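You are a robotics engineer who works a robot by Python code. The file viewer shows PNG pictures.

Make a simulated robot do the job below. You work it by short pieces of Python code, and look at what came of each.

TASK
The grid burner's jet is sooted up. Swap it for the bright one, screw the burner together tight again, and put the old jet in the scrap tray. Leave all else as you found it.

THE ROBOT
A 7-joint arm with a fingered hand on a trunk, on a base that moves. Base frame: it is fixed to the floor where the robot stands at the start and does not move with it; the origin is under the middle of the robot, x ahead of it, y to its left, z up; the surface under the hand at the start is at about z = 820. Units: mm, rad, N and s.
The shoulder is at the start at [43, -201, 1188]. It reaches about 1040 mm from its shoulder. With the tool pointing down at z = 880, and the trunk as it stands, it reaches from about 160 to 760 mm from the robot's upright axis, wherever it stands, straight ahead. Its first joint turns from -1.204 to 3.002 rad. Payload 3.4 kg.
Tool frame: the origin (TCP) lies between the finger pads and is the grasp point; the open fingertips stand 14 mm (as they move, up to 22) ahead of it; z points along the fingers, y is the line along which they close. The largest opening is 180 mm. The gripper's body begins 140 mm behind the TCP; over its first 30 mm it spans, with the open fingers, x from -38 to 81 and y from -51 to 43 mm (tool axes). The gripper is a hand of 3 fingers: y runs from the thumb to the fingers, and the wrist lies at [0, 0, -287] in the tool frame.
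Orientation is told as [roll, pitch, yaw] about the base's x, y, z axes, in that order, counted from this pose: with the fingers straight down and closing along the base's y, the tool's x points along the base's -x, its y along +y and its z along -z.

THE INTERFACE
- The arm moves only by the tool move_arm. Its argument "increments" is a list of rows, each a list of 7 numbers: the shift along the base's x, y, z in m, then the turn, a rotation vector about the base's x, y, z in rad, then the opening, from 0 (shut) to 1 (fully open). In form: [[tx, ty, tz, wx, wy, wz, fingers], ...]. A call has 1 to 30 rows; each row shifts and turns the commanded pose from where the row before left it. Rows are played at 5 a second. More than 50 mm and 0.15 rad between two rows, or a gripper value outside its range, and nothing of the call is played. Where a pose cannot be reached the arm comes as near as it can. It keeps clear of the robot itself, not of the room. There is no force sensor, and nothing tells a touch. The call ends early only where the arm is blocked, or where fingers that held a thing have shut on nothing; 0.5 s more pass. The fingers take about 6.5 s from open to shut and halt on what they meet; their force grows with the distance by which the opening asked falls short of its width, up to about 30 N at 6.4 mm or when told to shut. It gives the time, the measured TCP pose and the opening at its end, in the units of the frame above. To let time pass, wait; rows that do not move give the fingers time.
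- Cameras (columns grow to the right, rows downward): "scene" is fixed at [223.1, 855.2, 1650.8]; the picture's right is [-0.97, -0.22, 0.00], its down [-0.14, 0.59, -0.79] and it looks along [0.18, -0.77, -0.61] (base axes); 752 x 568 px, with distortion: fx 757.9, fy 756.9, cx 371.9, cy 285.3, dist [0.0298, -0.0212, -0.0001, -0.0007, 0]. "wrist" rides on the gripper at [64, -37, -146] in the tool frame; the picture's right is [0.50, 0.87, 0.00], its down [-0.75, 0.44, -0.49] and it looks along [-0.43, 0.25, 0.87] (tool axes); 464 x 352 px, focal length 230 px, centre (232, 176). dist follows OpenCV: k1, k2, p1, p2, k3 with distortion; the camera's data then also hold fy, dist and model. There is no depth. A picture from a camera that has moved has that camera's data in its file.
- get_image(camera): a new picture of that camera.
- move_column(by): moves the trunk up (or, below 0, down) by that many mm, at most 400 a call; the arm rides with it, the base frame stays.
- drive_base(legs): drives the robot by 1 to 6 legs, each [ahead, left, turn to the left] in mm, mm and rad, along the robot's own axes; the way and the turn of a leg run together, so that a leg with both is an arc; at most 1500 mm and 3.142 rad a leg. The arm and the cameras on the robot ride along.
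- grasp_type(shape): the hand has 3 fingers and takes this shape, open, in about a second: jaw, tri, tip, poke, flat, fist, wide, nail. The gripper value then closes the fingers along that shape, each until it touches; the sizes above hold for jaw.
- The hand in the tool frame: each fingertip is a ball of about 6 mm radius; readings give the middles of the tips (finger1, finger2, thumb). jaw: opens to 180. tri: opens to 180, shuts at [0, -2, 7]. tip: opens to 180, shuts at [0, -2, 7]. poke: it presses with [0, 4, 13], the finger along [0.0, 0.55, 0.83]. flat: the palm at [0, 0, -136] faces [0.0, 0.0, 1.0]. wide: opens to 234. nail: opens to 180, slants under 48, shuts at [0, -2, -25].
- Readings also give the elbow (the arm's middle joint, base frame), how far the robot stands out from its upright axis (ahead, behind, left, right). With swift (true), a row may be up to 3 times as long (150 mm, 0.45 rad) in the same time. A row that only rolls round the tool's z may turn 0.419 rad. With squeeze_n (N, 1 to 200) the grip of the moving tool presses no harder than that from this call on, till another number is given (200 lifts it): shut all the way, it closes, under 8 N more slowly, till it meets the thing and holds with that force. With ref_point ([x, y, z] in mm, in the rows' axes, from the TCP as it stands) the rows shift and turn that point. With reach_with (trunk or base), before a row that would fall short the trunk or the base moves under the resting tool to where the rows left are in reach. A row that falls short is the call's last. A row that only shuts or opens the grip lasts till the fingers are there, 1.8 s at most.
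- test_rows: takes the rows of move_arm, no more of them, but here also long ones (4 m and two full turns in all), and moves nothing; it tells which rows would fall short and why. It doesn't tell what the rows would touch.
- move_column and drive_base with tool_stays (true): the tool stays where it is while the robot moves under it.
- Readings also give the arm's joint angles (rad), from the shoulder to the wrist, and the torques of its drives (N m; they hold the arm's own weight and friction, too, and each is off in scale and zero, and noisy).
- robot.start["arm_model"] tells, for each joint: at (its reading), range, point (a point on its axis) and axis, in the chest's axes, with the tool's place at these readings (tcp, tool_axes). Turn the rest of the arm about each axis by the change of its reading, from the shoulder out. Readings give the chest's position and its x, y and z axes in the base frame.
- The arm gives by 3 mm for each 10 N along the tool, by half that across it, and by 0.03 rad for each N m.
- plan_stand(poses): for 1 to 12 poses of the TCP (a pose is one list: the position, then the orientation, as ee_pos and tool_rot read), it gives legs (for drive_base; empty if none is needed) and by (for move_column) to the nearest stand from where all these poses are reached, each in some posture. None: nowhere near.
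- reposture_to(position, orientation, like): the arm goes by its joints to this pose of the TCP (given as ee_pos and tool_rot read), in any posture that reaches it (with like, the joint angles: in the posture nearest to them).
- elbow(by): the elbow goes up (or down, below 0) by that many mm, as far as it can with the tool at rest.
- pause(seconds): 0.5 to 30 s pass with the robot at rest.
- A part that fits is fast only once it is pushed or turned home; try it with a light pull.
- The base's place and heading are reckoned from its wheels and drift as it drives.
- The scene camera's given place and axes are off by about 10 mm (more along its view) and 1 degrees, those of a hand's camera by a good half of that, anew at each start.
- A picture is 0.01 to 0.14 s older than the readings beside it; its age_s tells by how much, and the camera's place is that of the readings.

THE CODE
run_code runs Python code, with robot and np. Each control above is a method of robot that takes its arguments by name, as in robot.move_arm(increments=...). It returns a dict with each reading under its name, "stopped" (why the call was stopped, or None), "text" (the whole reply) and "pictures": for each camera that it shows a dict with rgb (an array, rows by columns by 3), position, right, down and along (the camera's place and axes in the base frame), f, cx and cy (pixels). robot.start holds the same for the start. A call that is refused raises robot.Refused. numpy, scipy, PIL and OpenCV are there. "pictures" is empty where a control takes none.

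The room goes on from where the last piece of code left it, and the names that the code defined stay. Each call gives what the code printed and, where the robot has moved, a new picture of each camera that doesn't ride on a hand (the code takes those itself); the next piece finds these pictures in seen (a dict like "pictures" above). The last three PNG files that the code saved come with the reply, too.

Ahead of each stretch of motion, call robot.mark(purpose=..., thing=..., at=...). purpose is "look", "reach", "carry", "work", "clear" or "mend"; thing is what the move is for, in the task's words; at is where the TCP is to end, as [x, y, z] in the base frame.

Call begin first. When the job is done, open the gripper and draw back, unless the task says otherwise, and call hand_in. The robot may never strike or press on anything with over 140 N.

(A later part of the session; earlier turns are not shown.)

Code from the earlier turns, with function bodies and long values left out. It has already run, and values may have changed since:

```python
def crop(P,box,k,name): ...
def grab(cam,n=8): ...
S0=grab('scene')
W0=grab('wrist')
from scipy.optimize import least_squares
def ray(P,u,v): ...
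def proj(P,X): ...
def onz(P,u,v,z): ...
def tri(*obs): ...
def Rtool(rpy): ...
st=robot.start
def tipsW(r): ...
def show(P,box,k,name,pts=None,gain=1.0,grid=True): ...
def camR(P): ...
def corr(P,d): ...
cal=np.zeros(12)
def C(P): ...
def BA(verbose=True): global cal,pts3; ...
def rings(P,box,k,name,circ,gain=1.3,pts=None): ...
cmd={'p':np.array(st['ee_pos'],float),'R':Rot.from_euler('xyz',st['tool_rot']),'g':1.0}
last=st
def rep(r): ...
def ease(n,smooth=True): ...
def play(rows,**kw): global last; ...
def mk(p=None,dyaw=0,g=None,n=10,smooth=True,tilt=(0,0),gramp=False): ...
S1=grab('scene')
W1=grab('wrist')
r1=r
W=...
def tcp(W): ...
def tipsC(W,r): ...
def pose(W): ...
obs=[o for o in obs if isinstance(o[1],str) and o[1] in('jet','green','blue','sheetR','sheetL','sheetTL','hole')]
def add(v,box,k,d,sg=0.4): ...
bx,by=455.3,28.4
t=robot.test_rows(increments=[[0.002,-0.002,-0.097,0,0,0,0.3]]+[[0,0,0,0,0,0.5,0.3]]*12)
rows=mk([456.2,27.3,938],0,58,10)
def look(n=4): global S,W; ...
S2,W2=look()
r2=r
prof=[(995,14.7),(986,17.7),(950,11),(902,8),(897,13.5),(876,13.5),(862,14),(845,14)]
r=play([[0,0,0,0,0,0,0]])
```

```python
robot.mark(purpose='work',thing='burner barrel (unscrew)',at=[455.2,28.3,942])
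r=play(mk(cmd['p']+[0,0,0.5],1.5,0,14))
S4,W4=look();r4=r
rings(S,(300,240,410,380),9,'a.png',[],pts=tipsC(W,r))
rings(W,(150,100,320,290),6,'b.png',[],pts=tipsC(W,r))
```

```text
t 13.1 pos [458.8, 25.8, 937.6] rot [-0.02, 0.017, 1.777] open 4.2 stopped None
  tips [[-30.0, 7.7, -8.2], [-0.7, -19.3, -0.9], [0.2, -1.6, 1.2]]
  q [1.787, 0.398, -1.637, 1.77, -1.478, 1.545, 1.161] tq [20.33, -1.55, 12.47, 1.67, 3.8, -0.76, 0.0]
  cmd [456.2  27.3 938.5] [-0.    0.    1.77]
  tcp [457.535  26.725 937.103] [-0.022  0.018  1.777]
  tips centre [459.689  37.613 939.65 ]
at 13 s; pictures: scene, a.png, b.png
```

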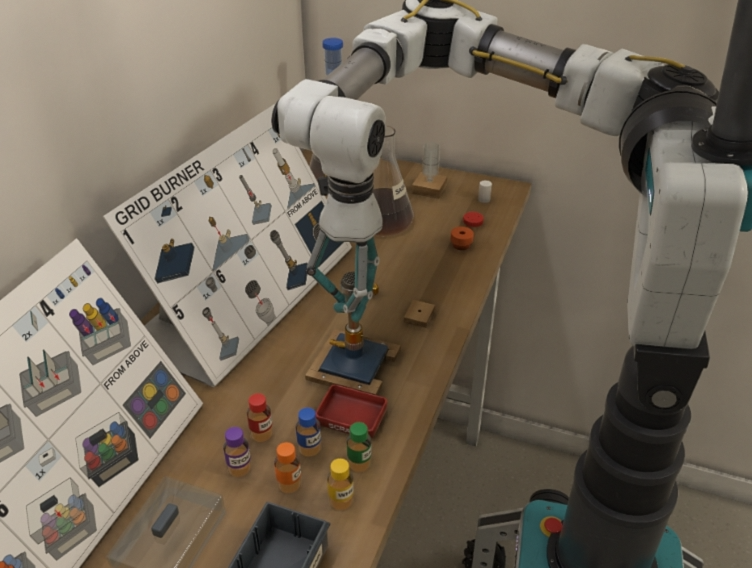

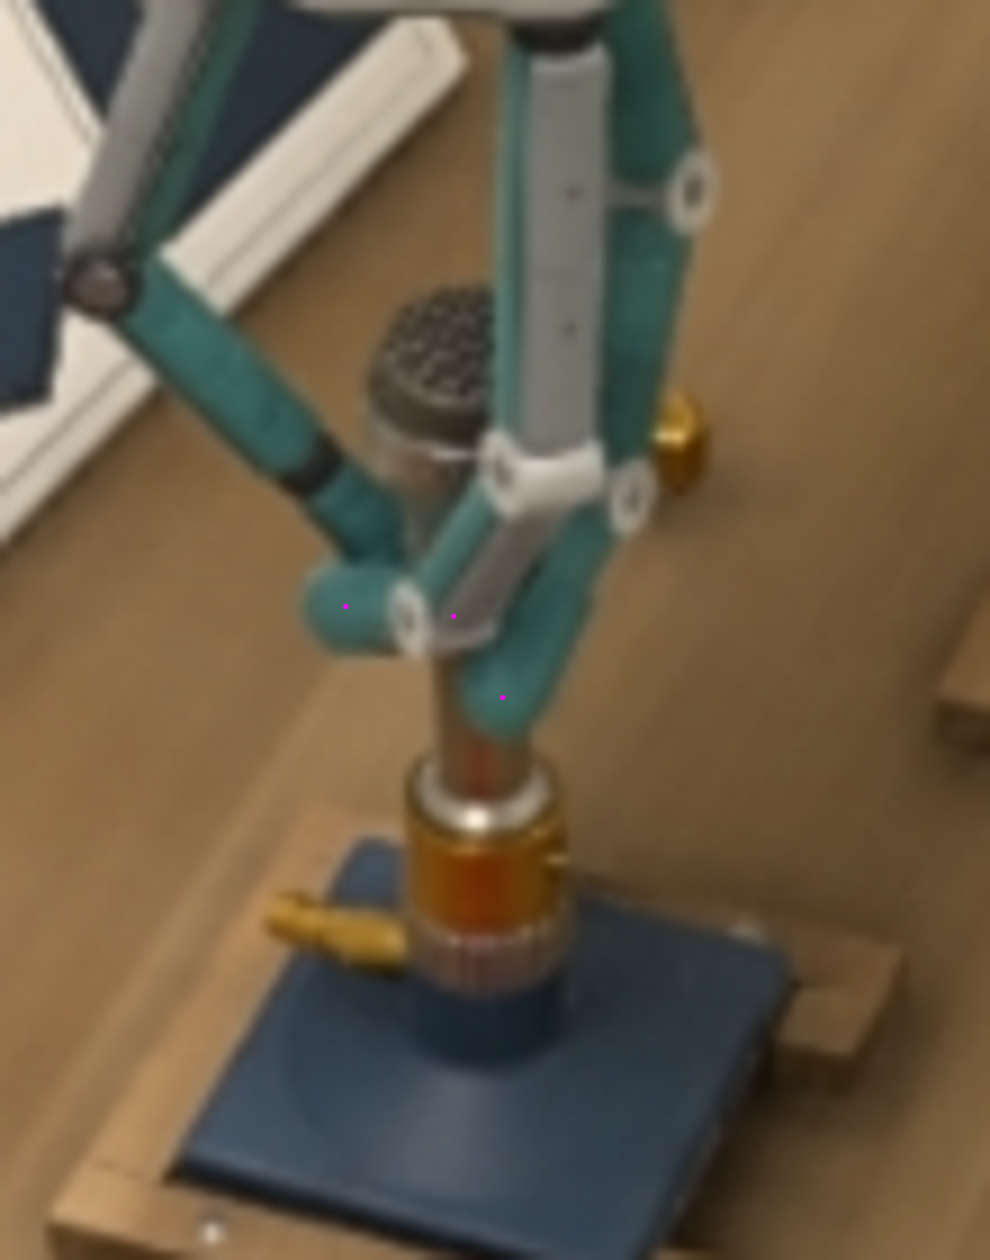

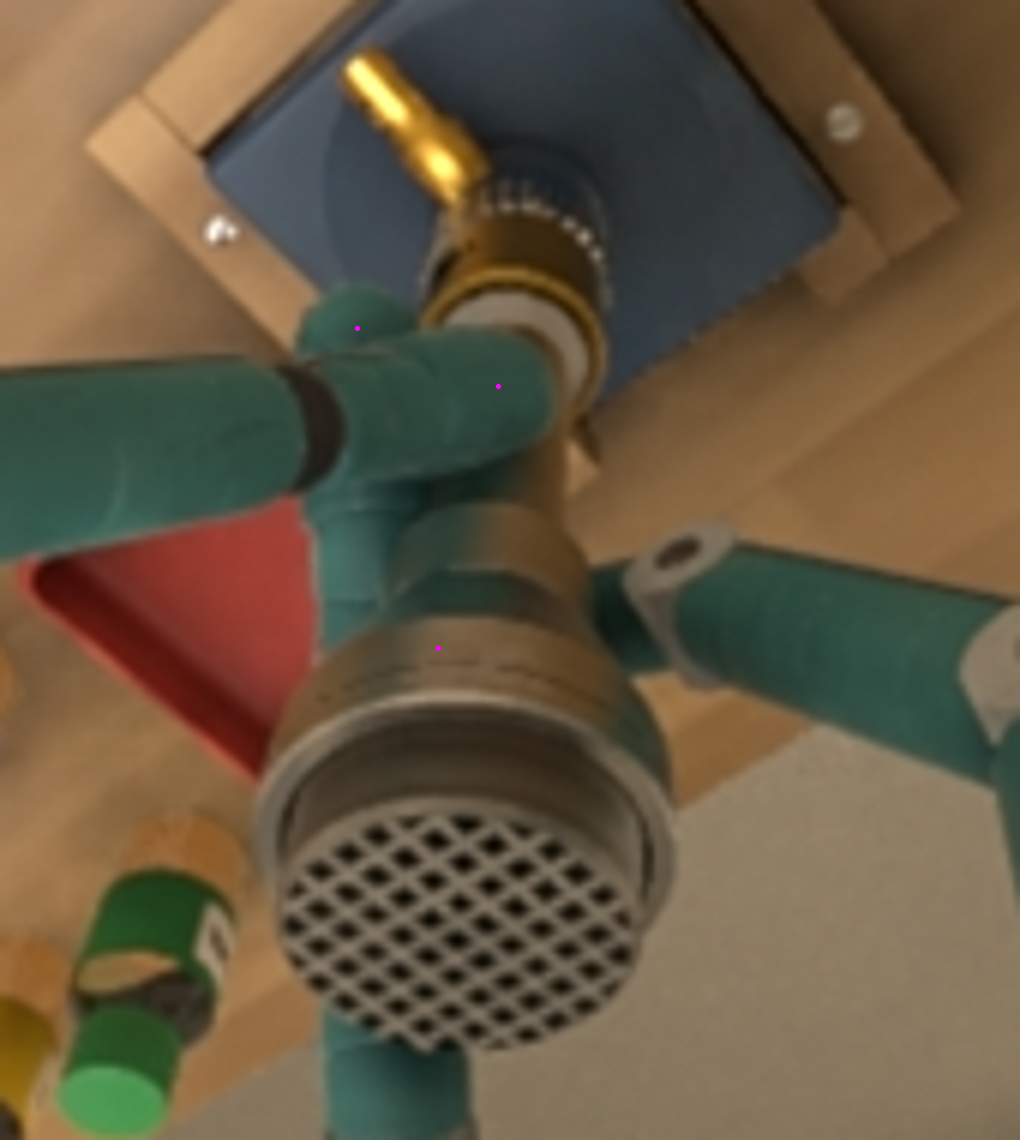

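```python
robot.mark(purpose='mend',thing='burner barrel (let it settle in its jig)',at=[455.2,28.3,939])
r=play([[0,0,0,0,0,0,g/180] for g in (16,22,30,44)])
S5,W5=look();r5=r
rings(S,(300,240,410,400),8,'a.png',[(bx,by,z,r) for z,r in prof],pts=tipsC(W,r))
rings(W,(120,50,350,290),5,'b.png',[],pts=tipsC(W,r))
```

```text
t 15.3 pos [454.1, 27.4, 939.5] rot [-0.002, -0.004, 1.771] open 42.1 stopped None
  tips [[24.3, 13.8, 7.9], [-24.9, 13.8, 8.1], [0.0, -29.3, 8.3]]
  q [1.78, 0.407, -1.628, 1.761, -1.457, 1.541, 1.15] tq [19.87, 1.05, 8.66, -0.83, 0.78, 0.04, 0.06]
  cmd [456.2  27.3 938.5] [-0.    0.    1.77]
  tcp [454.564  29.285 940.053] [-0.002 -0.004  1.77 ]
  tips centre [455.09   29.625 931.955]
at 15 s; pictures: scene, a.png, b.png
```

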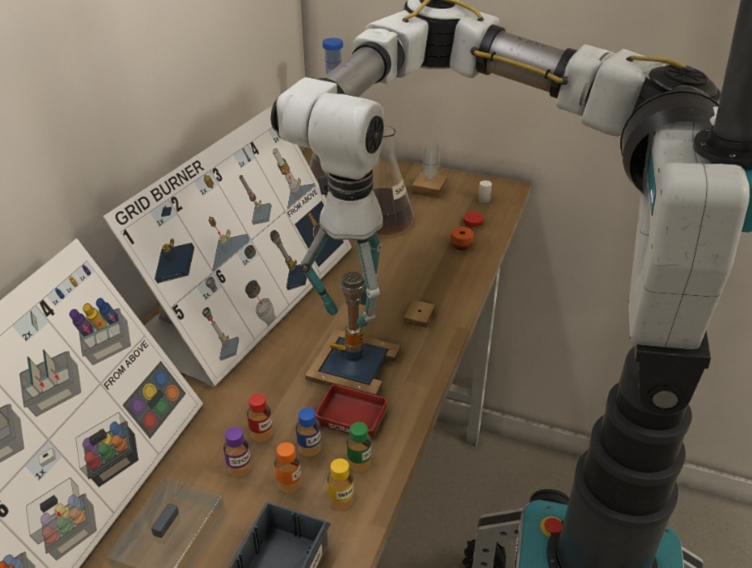

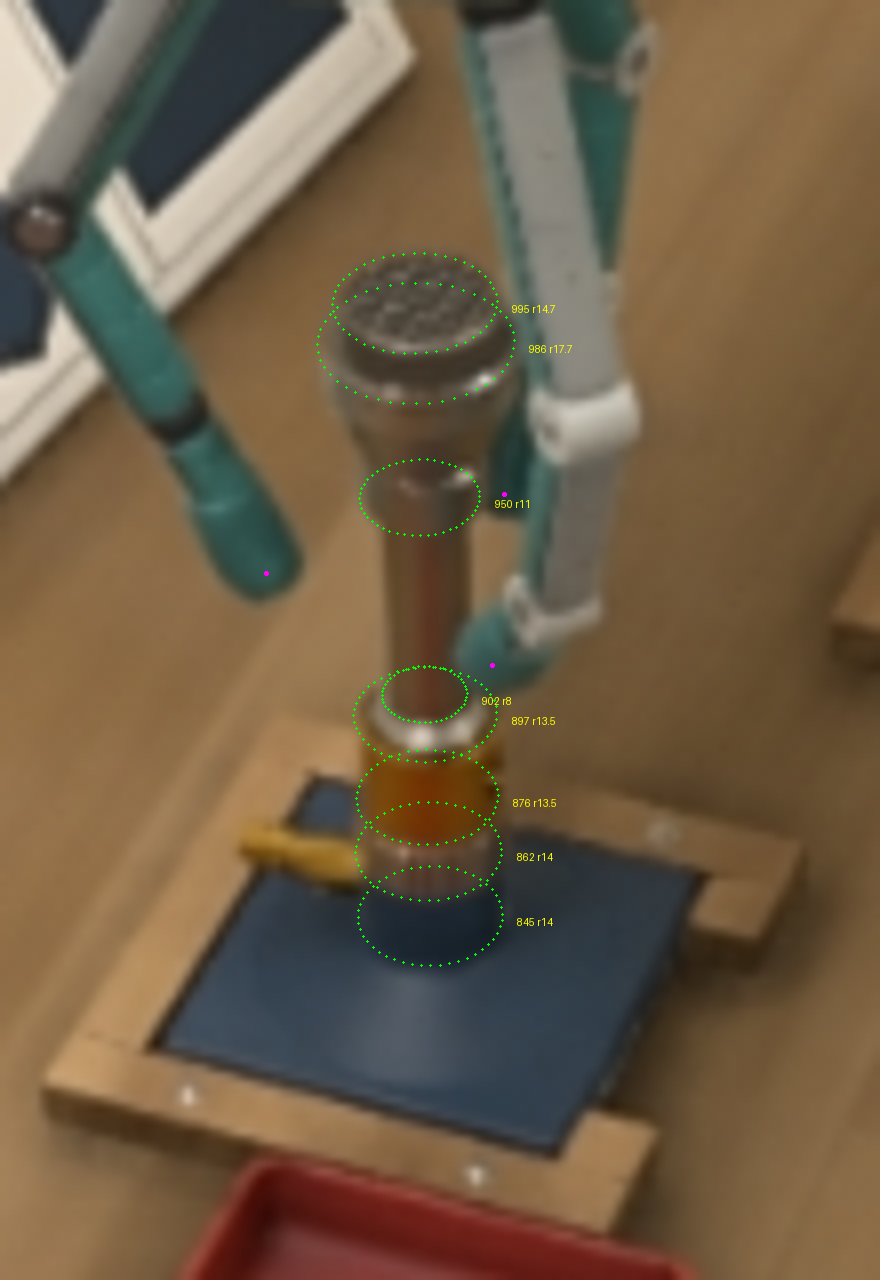

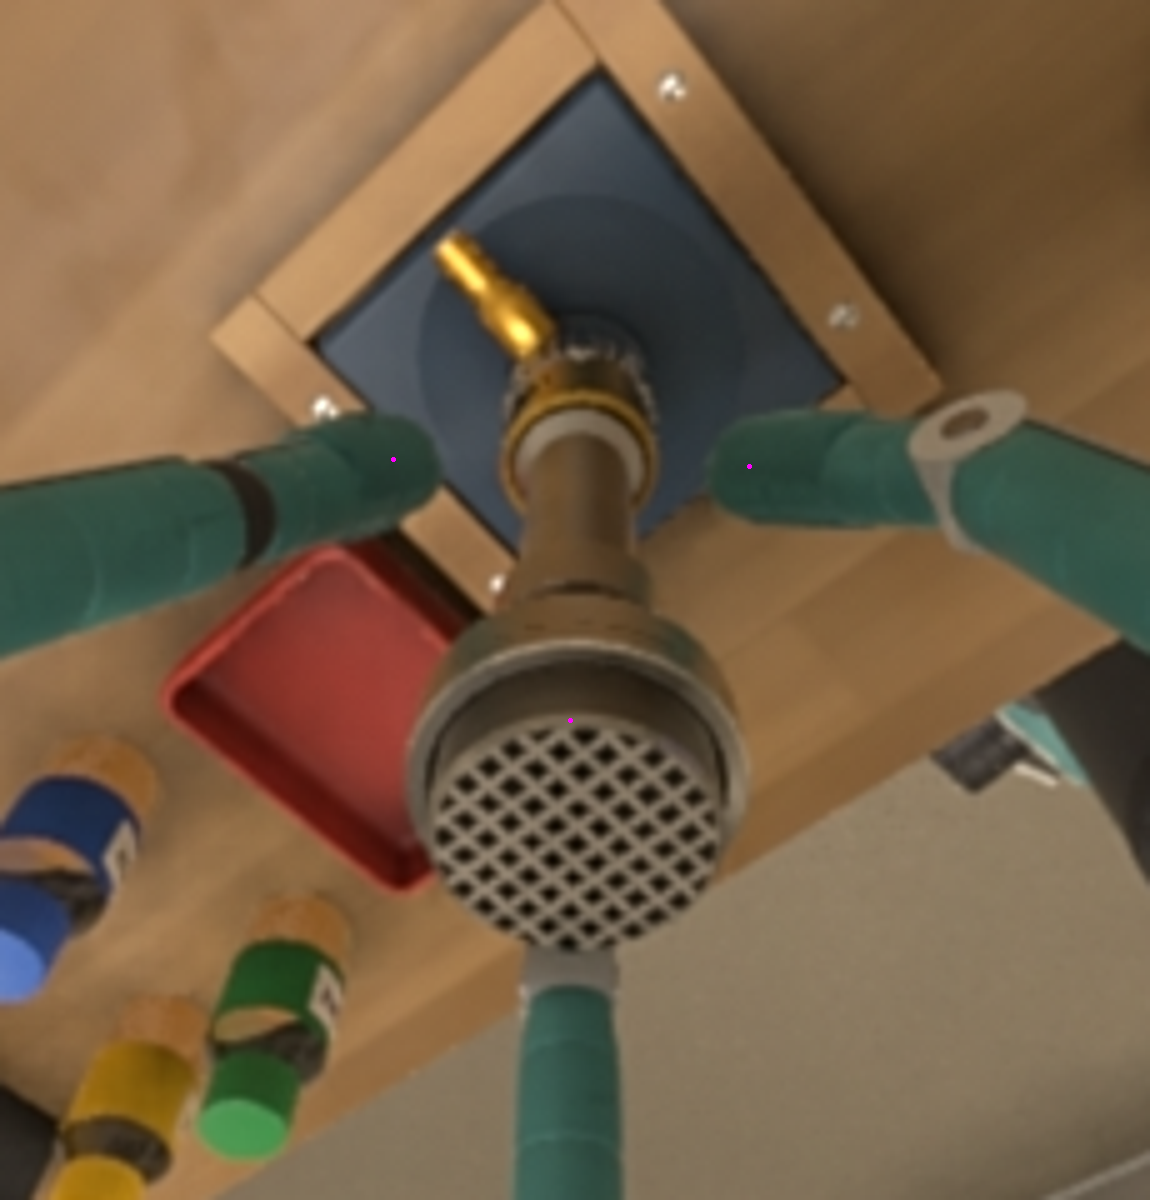

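```python
show(W5,(150,35,320,185),8,'a.png',gain=1.2)
show(W2,(150,45,320,175),8,'b.png',gain=1.2)
show(S4,(325,315,380,365),20,'c.png',gain=1.5)
```

```text
at 15 s; pictures: a.png, b.png, c.png
```

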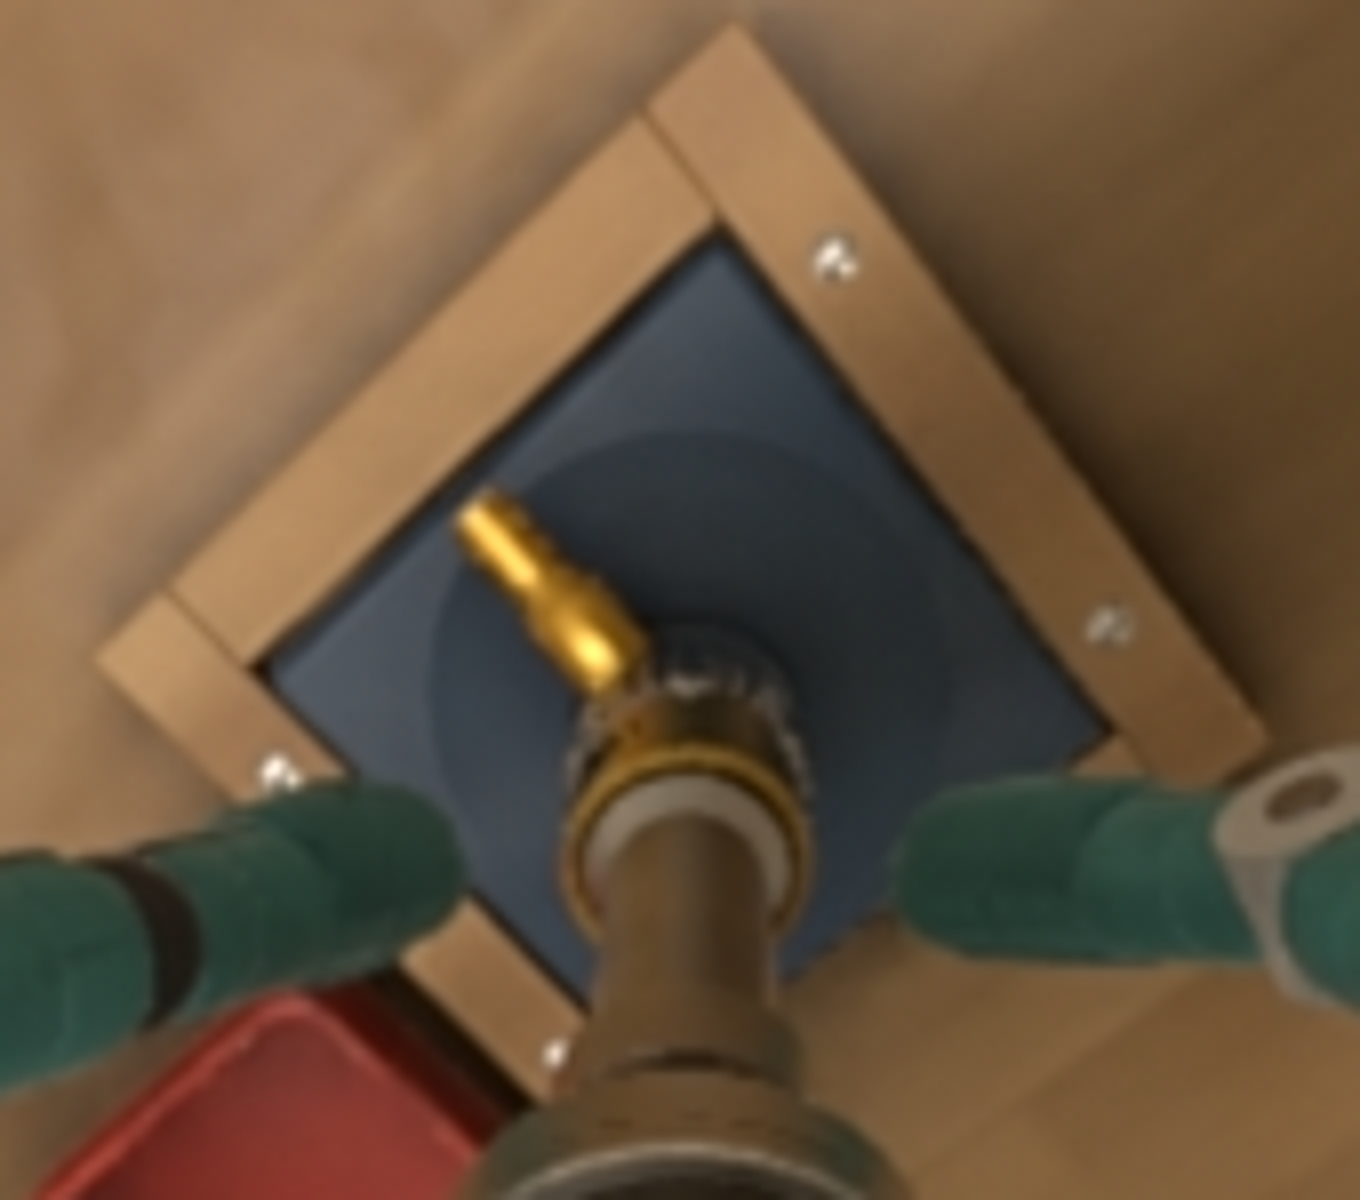

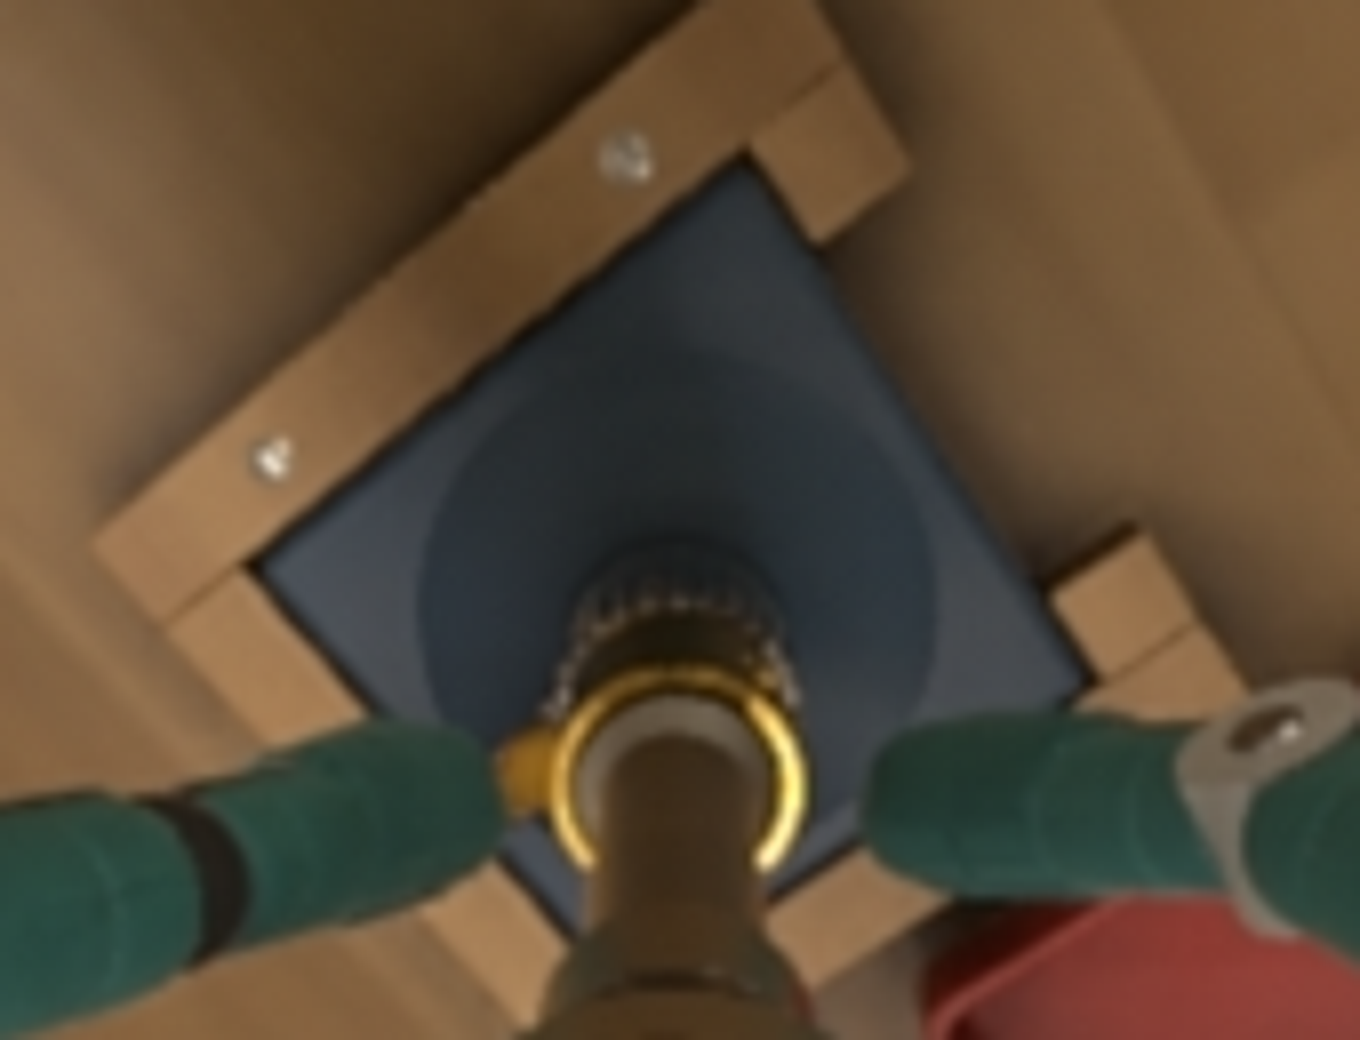

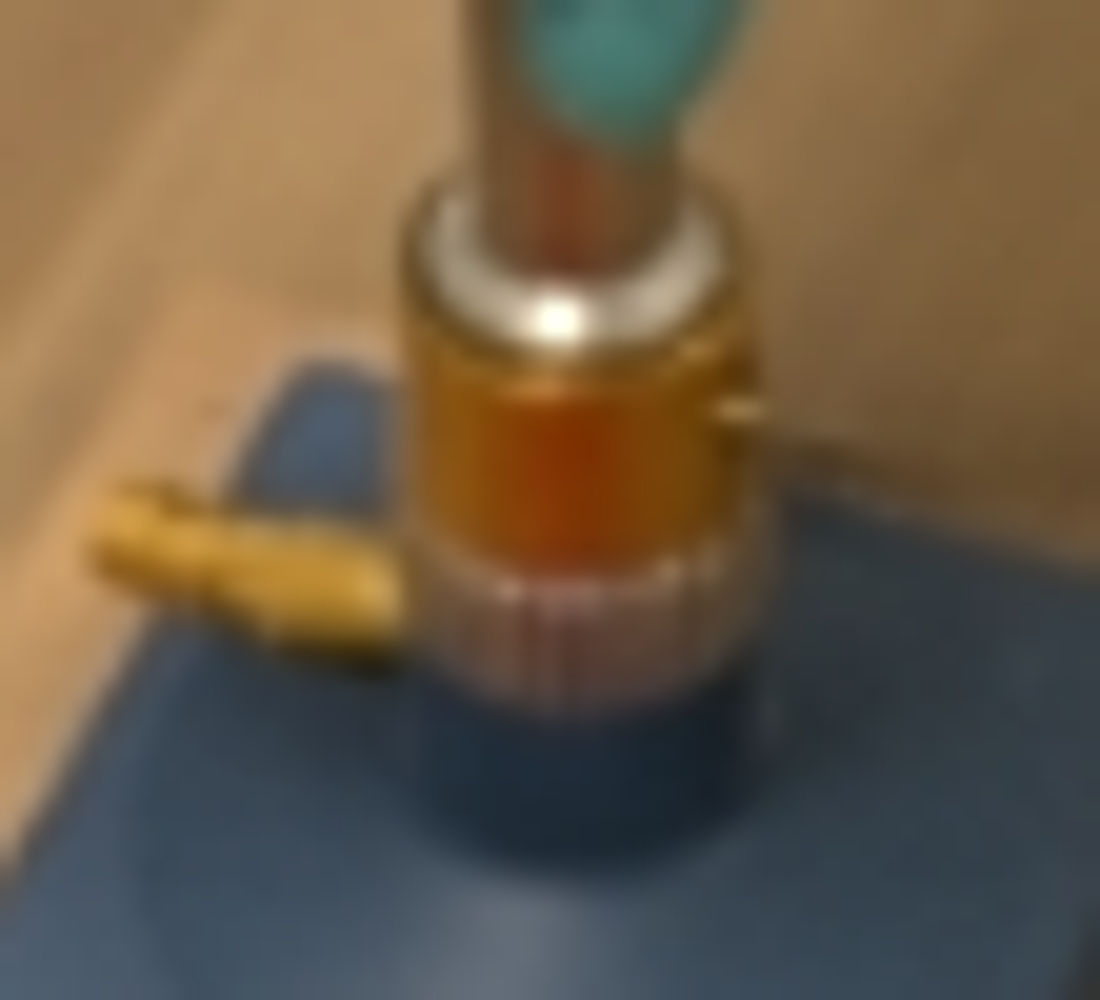

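```python
def fuse(W,r):
    Q=dict(W); p,Rt=tcp(W); Q['position']=W['position']+(np.array(r['ee_pos'])-p)/2; return Q
views={'S':S0,'W0':fuse(W0,st),'W1':fuse(W1,r1),'W2':fuse(W2,r2),'W5':fuse(W5,r5)}
obs=[o for o in obs if isinstance(o[1],str)]
add('W5',(150,35),8,dict(screwD=(834,258),screwA=(1110,626),screwB=(280,772),inB=(721,218),inA=(1118,733),oB=(737,16),oD=(93,658),oA=(1272,740),inD=(247,668),stub=(476,506)))
add('W2',(150,45),8,dict(screwD=(273,458),screwA=(627,158),inB=(247,566),inA=(747,146),oB=(90,544),oA2=(913,166),oC2=(1143,532)))
add('S',(298,318),11,dict(inD=(222,583)))
add('S',(300,240),8,dict(stub=(243,842)),0.8)
add('W2',(150,100),6,dict(gridtop=(506,690)),1.0)
tipobs=[]  # (view, handview, tip in tool, u,v, sigma)
def addtips(v,hv,r,box,k,uv,sg):
    for t,p in zip(r['fingertips'],uv):
        if p is not None: tipobs.append((v,hv,np.array(t),box[0]+p[0]/k,box[1]+p[1]/k,sg))
addtips('S','W0',st,(260,20),6,[(911,1316),(141,1214),(678,932)],0.9)
addtips('S','W1',r1,(280,120),5,[(474,771),(256,776),(362,659)],0.9)
addtips('S','W2',r2,(300,240),9,[(613,695),(343,701),None],0.7)
addtips('S','W5',r5,(300,240),8,[None,(487,660),(268,570)],0.7)
addtips('W0','W0',st,(0,0),3,[(1110,277),(702,768),(305,274)],2.5)
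addtips('W1','W1',r1,(165,30),8,[(912,870),((702/3-165)*8,(608/3-30)*8),(210,868)],1.3)
addtips('W2','W2',r2,(150,45),8,[(932,806),None,(434,800)],1.3)
addtips('W5','W5',r5,(150,35),8,[(962,872),None,(398,862)],1.3)
def BA(verbose=True):
    global cal,pts3,voff
    names=sorted({o[1] for o in obs}); names=[n for n in names if sum(o[1]==n for o in obs)>1]
    ob=[o for o in obs if o[1] in names]; wv=[k for k in views if k!='S']
    X0=[tri(*[(C(views[o[0]]),o[2],o[3]) for o in ob if o[1]==n])[0] for n in names]
    pri=np.r_[[7,7,12,.012,.012,.012,4,4,6,.008,.008,.008],np.tile([.6,.6,.6,.001,.001,.001],len(wv))]; m=len(pri)
    TT={k:tcp(views[k]) for k in wv}
    def res(p):
        off=dict(zip(wv,p[12:m].reshape(-1,6))); V={'S':corr(views['S'],p[:6])}
        for k in wv:
            V[k]=corr(views[k],p[6:12]+np.r_[0,0,0,off[k][3:]]); V[k]['position']=V[k]['position']+off[k][:3]
        X=p[m:].reshape(-1,3); r=[p[:m]/pri]
        for v,n,u,w,sg in ob: r.append((proj(V[v],X[names.index(n)])[0]-[u,w])/sg)
        for v,hv,t,u,w,sg in tipobs: r.append((proj(V[v],TT[hv][0]+off[hv][:3]+TT[hv][1]@t)[0]-[u,w])/sg)
        return np.concatenate(r)
    s=least_squares(res,np.r_[cal,np.zeros(m-12),np.ravel(X0)],loss='soft_l1',f_scale=2,x_scale='jac')
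    cal=s.x[:12]; pts3=dict(zip(names,s.x[m:].reshape(-1,3))); voff=dict(zip(wv,s.x[12:m].reshape(-1,6)))
    sd=np.sqrt(np.diag(np.linalg.inv(s.jac.T@s.jac)))
    print('cal',cal,'\nsd',sd[:12],'cost',s.cost,len(s.fun))
    for k in wv: print(k,voff[k][:3],'tcp',TT[k][0]+voff[k][:3])
    for i,n in enumerate(names): print(n,pts3[n],sd[m+3*i:m+3+3*i])
    for o,r in zip(ob+tipobs,s.fun[m:].reshape(-1,2)):
        if np.abs(r).max()>2: print('  res',o[0],o[1],r*o[-1])
BA()
```

```text
cal [-1.792  0.995 -2.358 -0.005 -0.009 -0.002 -0.546  0.142  3.353  0.006 -0.011 -0.008] 
sd [4.008 4.437 4.498 0.004 0.004 0.004 0.726 0.666 0.905 0.003 0.003 0.004] cost 22.04506229157782 224
W0 [-0.313  0.05  -0.299] tcp [ 443.131   42.355 1124.803]
W1 [-0.036  0.123  0.022] tcp [ 452.429   30.538 1023.194]
W2 [ 0.327 -0.603  0.177] tcp [454.181  29.131 940.369]
W5 [0.013 0.372 0.095] tcp [454.345  28.714 939.872]
blue [471.89  205.108 894.422] [1.245 1.352 1.673]
green [398.584 214.889 894.596] [1.198 1.376 1.589]
gridtop [454.68   28.229 994.667] [0.493 0.493 0.799]
hole [ 376.679 -111.849  834.549] [1.387 2.2   3.568]
inA [407.493  -7.707 833.921] [0.618 0.617 1.293]
inB [491.157 -18.162 834.389] [0.619 0.614 1.411]
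inC [419.096  75.184 833.561] [0.692 0.704 1.254]
inD [502.231  65.037 834.155] [0.662 0.699 1.269]
jet [ 464.447 -152.825  834.961] [1.736 2.68  4.105]
oA [390.855 -20.991 833.802] [0.684 0.687 1.308]
oA2 [394.234   7.992 833.802] [0.644 0.649 1.314]
oB [503.972 -35.069 833.508] [0.705 0.663 1.967]
oC [404.845  93.742 830.583] [0.793 2.032 6.726]
oC2 [401.447  63.539 833.694] [0.648 0.672 1.185]
oD [518.852  78.432 833.233] [0.688 0.708 1.274]
screwA [418.921 -17.105 833.634] [0.616 0.614 1.312]
screwB [490.289  74.701 832.932] [0.647 0.676 1.249]
screwC [431.614  82.212 833.079] [0.691 0.705 1.258]
screwD [477.735 -24.561 832.993] [0.637 0.613 1.875]
sheetL [647.706 125.251 826.551] [1.773 1.605 2.438]
sheetR [ 539.06  -279.153  825.502] [2.707 4.738 5.86 ]
sheetTL [ 789.997   86.172 1086.587] [2.486 2.078 1.886]
stub [493.124  23.707 852.578] [0.633 0.693 1.746]
at 15 s; pictures: none, as the robot has not moved
```

```python
bx,by=454.6,28.4
prof=[(995,14.7),(987,17.7),(951,11),(902,8),(897,13.2),(874,14.3),(863,14.3),(846,14)]
rings(S5,(325,315,380,365),20,'a.png',[(bx,by,z,r) for z,r in prof],1.5)
rings(views['W5'],(180,80,290,190),10,'b.png',[(bx,by,z,r) for z,r in prof],1.5)
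```

```text
at 15 s; pictures: a.png, b.png
```

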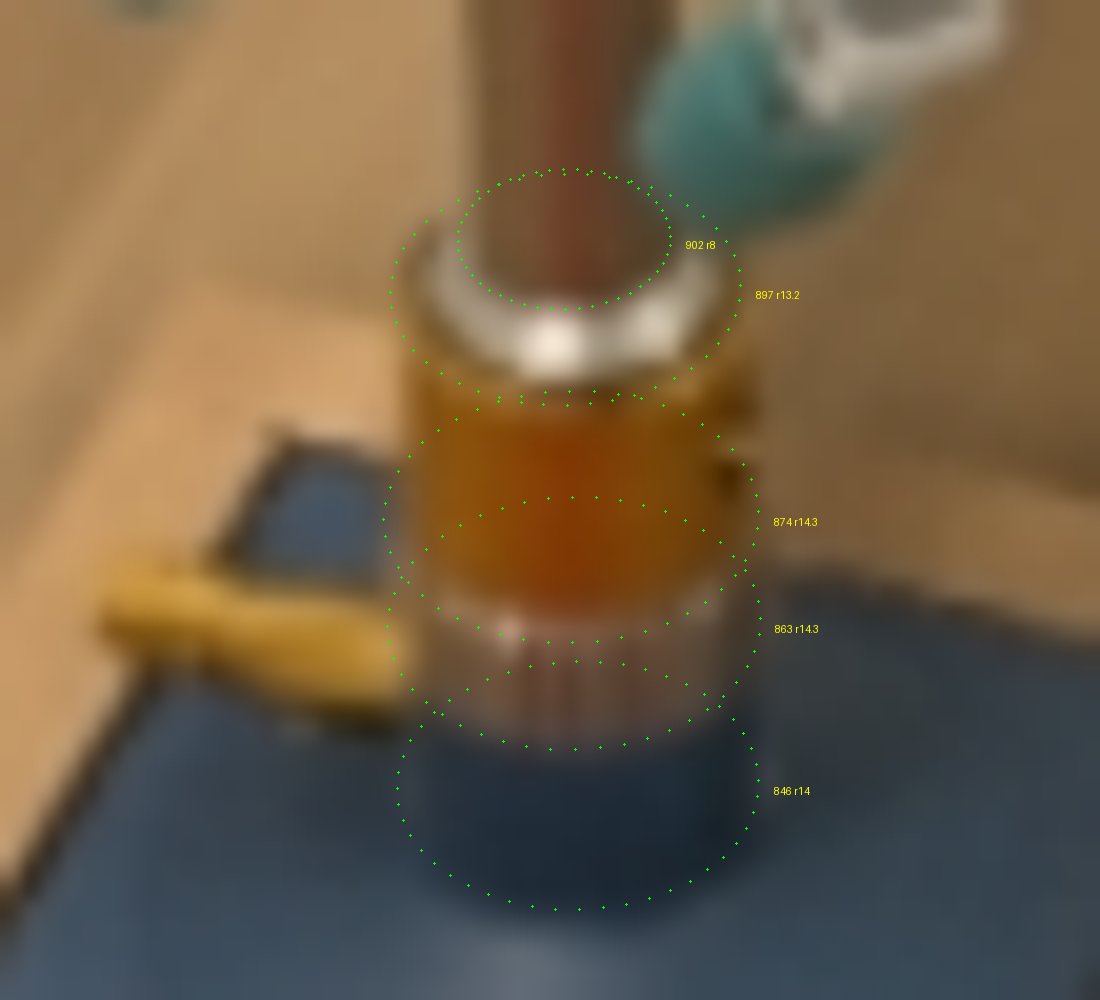

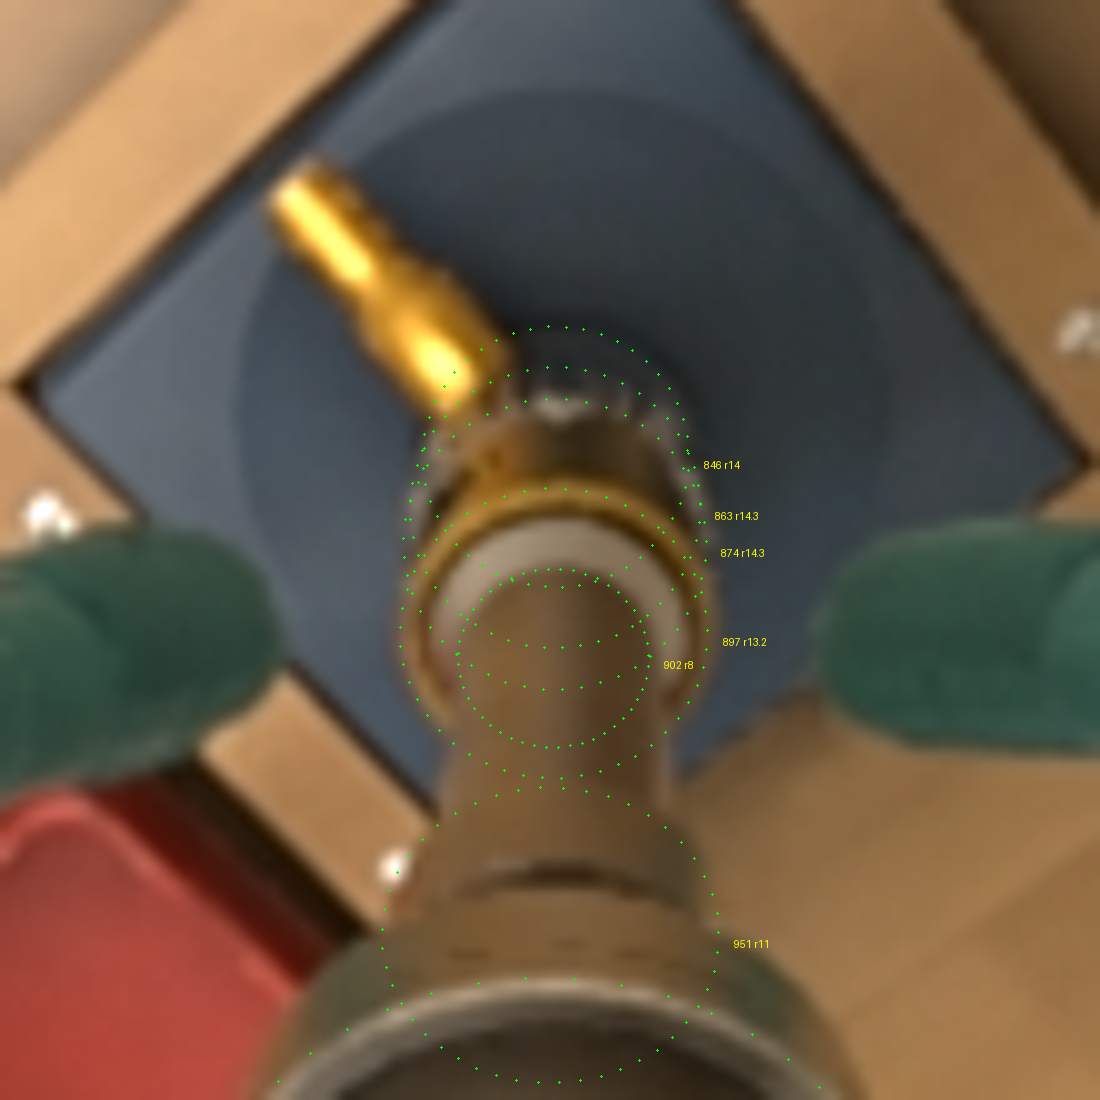

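```python
bx,by=453.8,28.3
robot.mark(purpose='reach',thing='knurled ring of the burner barrel',at=[bx,by,876.5])
r=play(mk([455.7,26.8,875],-1.67,44,16))
S6,W6=look();r6=r
def both(pr=None,sb=(315,300,395,375),wb=(130,70,340,260)):
    pr=[] if pr is None else pr
    Wf=fuse(W,last)
    rings(S,sb,max(1,1000//(sb[2]-sb[0])) if sb[3]-sb[1]<=sb[2]-sb[0] else 1100//(sb[3]-sb[1]),'a.png',pr,1.5,pts=tipsC(Wf,last))
    rings(Wf,wb,1100//(wb[2]-wb[0]),'b.png',pr,1.4,pts=tipsC(Wf,last))
both([(bx,by,z,r) for z,r in [(874,14.3),(863,14.3)]])
```

```text
t 19.0 pos [455.2, 29.5, 876.7] rot [0.0, 0.003, 0.103] open 42.1 stopped None
  tips [[24.3, 13.8, 7.9], [-24.9, 13.8, 8.1], [0.0, -29.3, 8.3]]
  q [1.728, 0.393, -1.728, 1.758, -1.52, 1.436, 2.826] tq [19.47, 0.76, 8.92, 0.09, 0.83, 0.06, -0.01]
  cmd [455.7  26.8 875. ] [-0.   0.   0.1]
  tcp [454.082  29.433 877.654] [-0.001  0.002  0.101]
  tips centre [454.323  28.883 869.554]
at 19 s; pictures: scene, a.png, b.png
```

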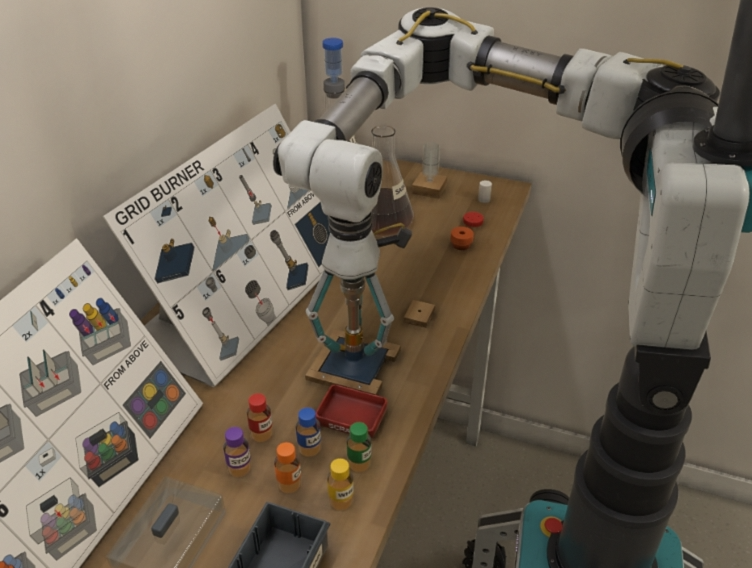

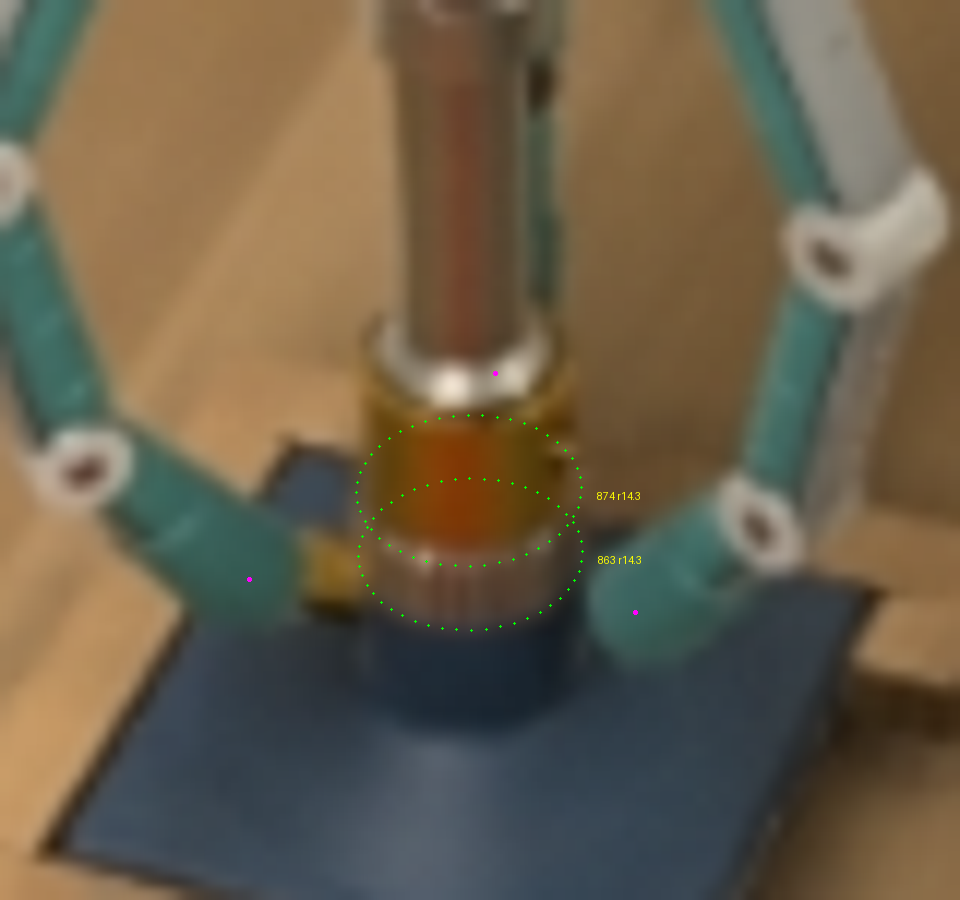

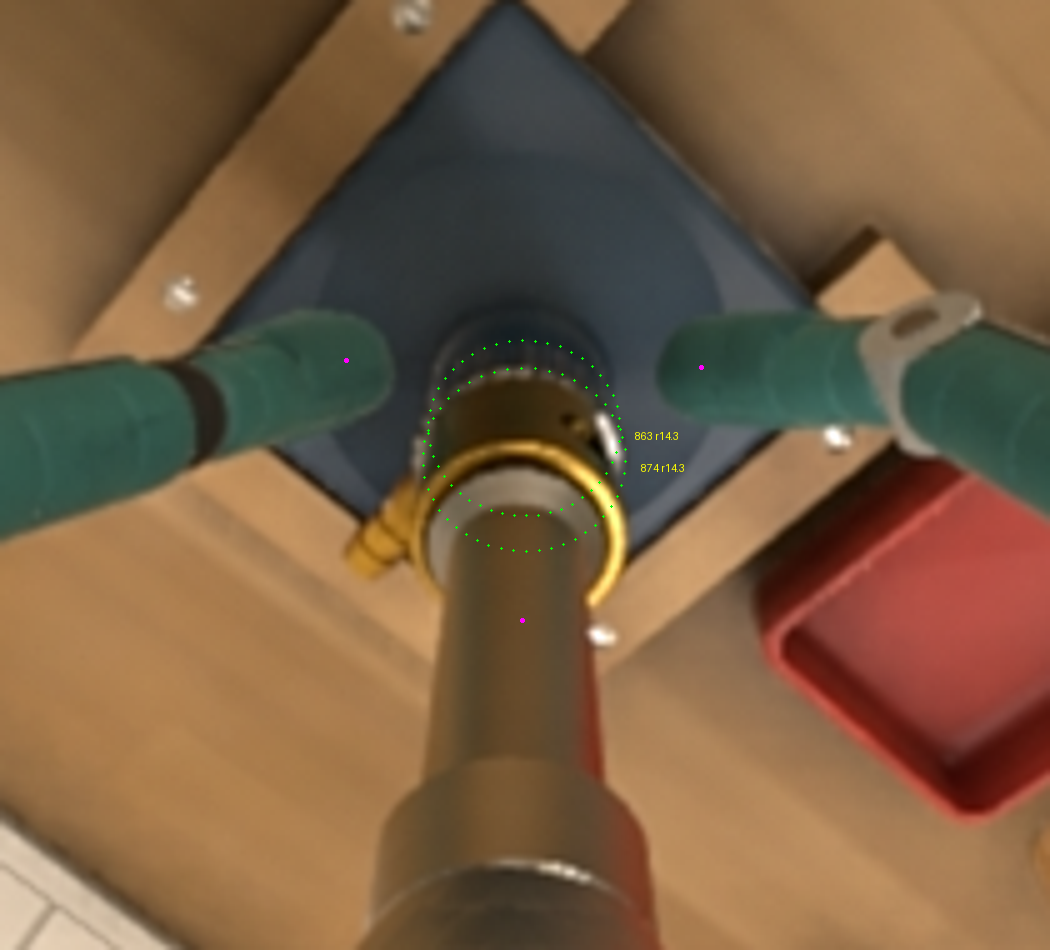

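```python
FD=np.array([[.866,.5],[-.866,.5],[0,-1]])
def fing(r=None):
    t=np.array((r or last)['fingertips']); rad=(t[:,:2]*FD).sum(1); lat=FD[:,0]*t[:,1]-FD[:,1]*t[:,0]
    print('  rad',rad,'lat',lat,'z',t[:,2]); return rad,lat,t[:,2]
r=play([[0,0,-0.0005,0,0,0,0]]); fing()
S7,W7=look();r7=r
robot.mark(purpose='work',thing='burner barrel (unscrew)',at=[bx,by,880])
r=play(mk(None,0.25,0,4)); fing()
S8,W8=look();r8=r
both([(bx,by,z,r) for z,r in [(874,14.3),(863,14.3)]])
rings(fuse(W7,r7),(130,70,340,260),5,'c.png',[],1.4)
```

```text
t 20.6 pos [455.1, 28.7, 874.7] rot [0.002, 0.003, 0.103] open 24.8 stopped None
  tips [[14.2, 8.2, 7.5], [-14.2, 8.9, 7.3], [0.6, -17.5, 6.6]]
  q [1.726, 0.394, -1.73, 1.759, -1.524, 1.433, 2.826] tq [20.7, 0.35, 9.86, 0.53, 1.16, -0.43, 0.13]
  cmd [455.7  26.8 874.5] [-0.   0.   0.1]
  rad [16.397 16.747 17.5  ] lat [ 0.001 -0.607  0.6  ] z [7.5 7.3 6.6]
  tcp [455.609  28.923 875.281] [0.002 0.002 0.1  ]
  tips centre [455.411  28.785 868.148]
t 21.9 pos [453.4, 27.0, 875.4] rot [0.002, 0.001, 0.344] open 24.8 stopped None
  tips [[11.0, 11.0, 6.3], [-16.6, 6.2, 6.4], [0.6, -17.5, 6.6]]
  q [1.721, 0.396, -1.723, 1.761, -1.529, 1.438, 2.583] tq [21.77, 0.58, 11.54, -0.26, 0.27, -0.82, -0.11]
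  cmd [455.7  26.8 874.5] [-0.    0.    0.35]
  rad [15.026 17.476 17.5  ] lat [4.026 2.931 0.6  ] z [6.3 6.4 6.6]
  tcp [452.65   28.389 875.549] [-0.     0.001  0.344]
  tips centre [454.248  28.855 869.115]
at 22 s; pictures: scene, a.png, b.png, c.png
```

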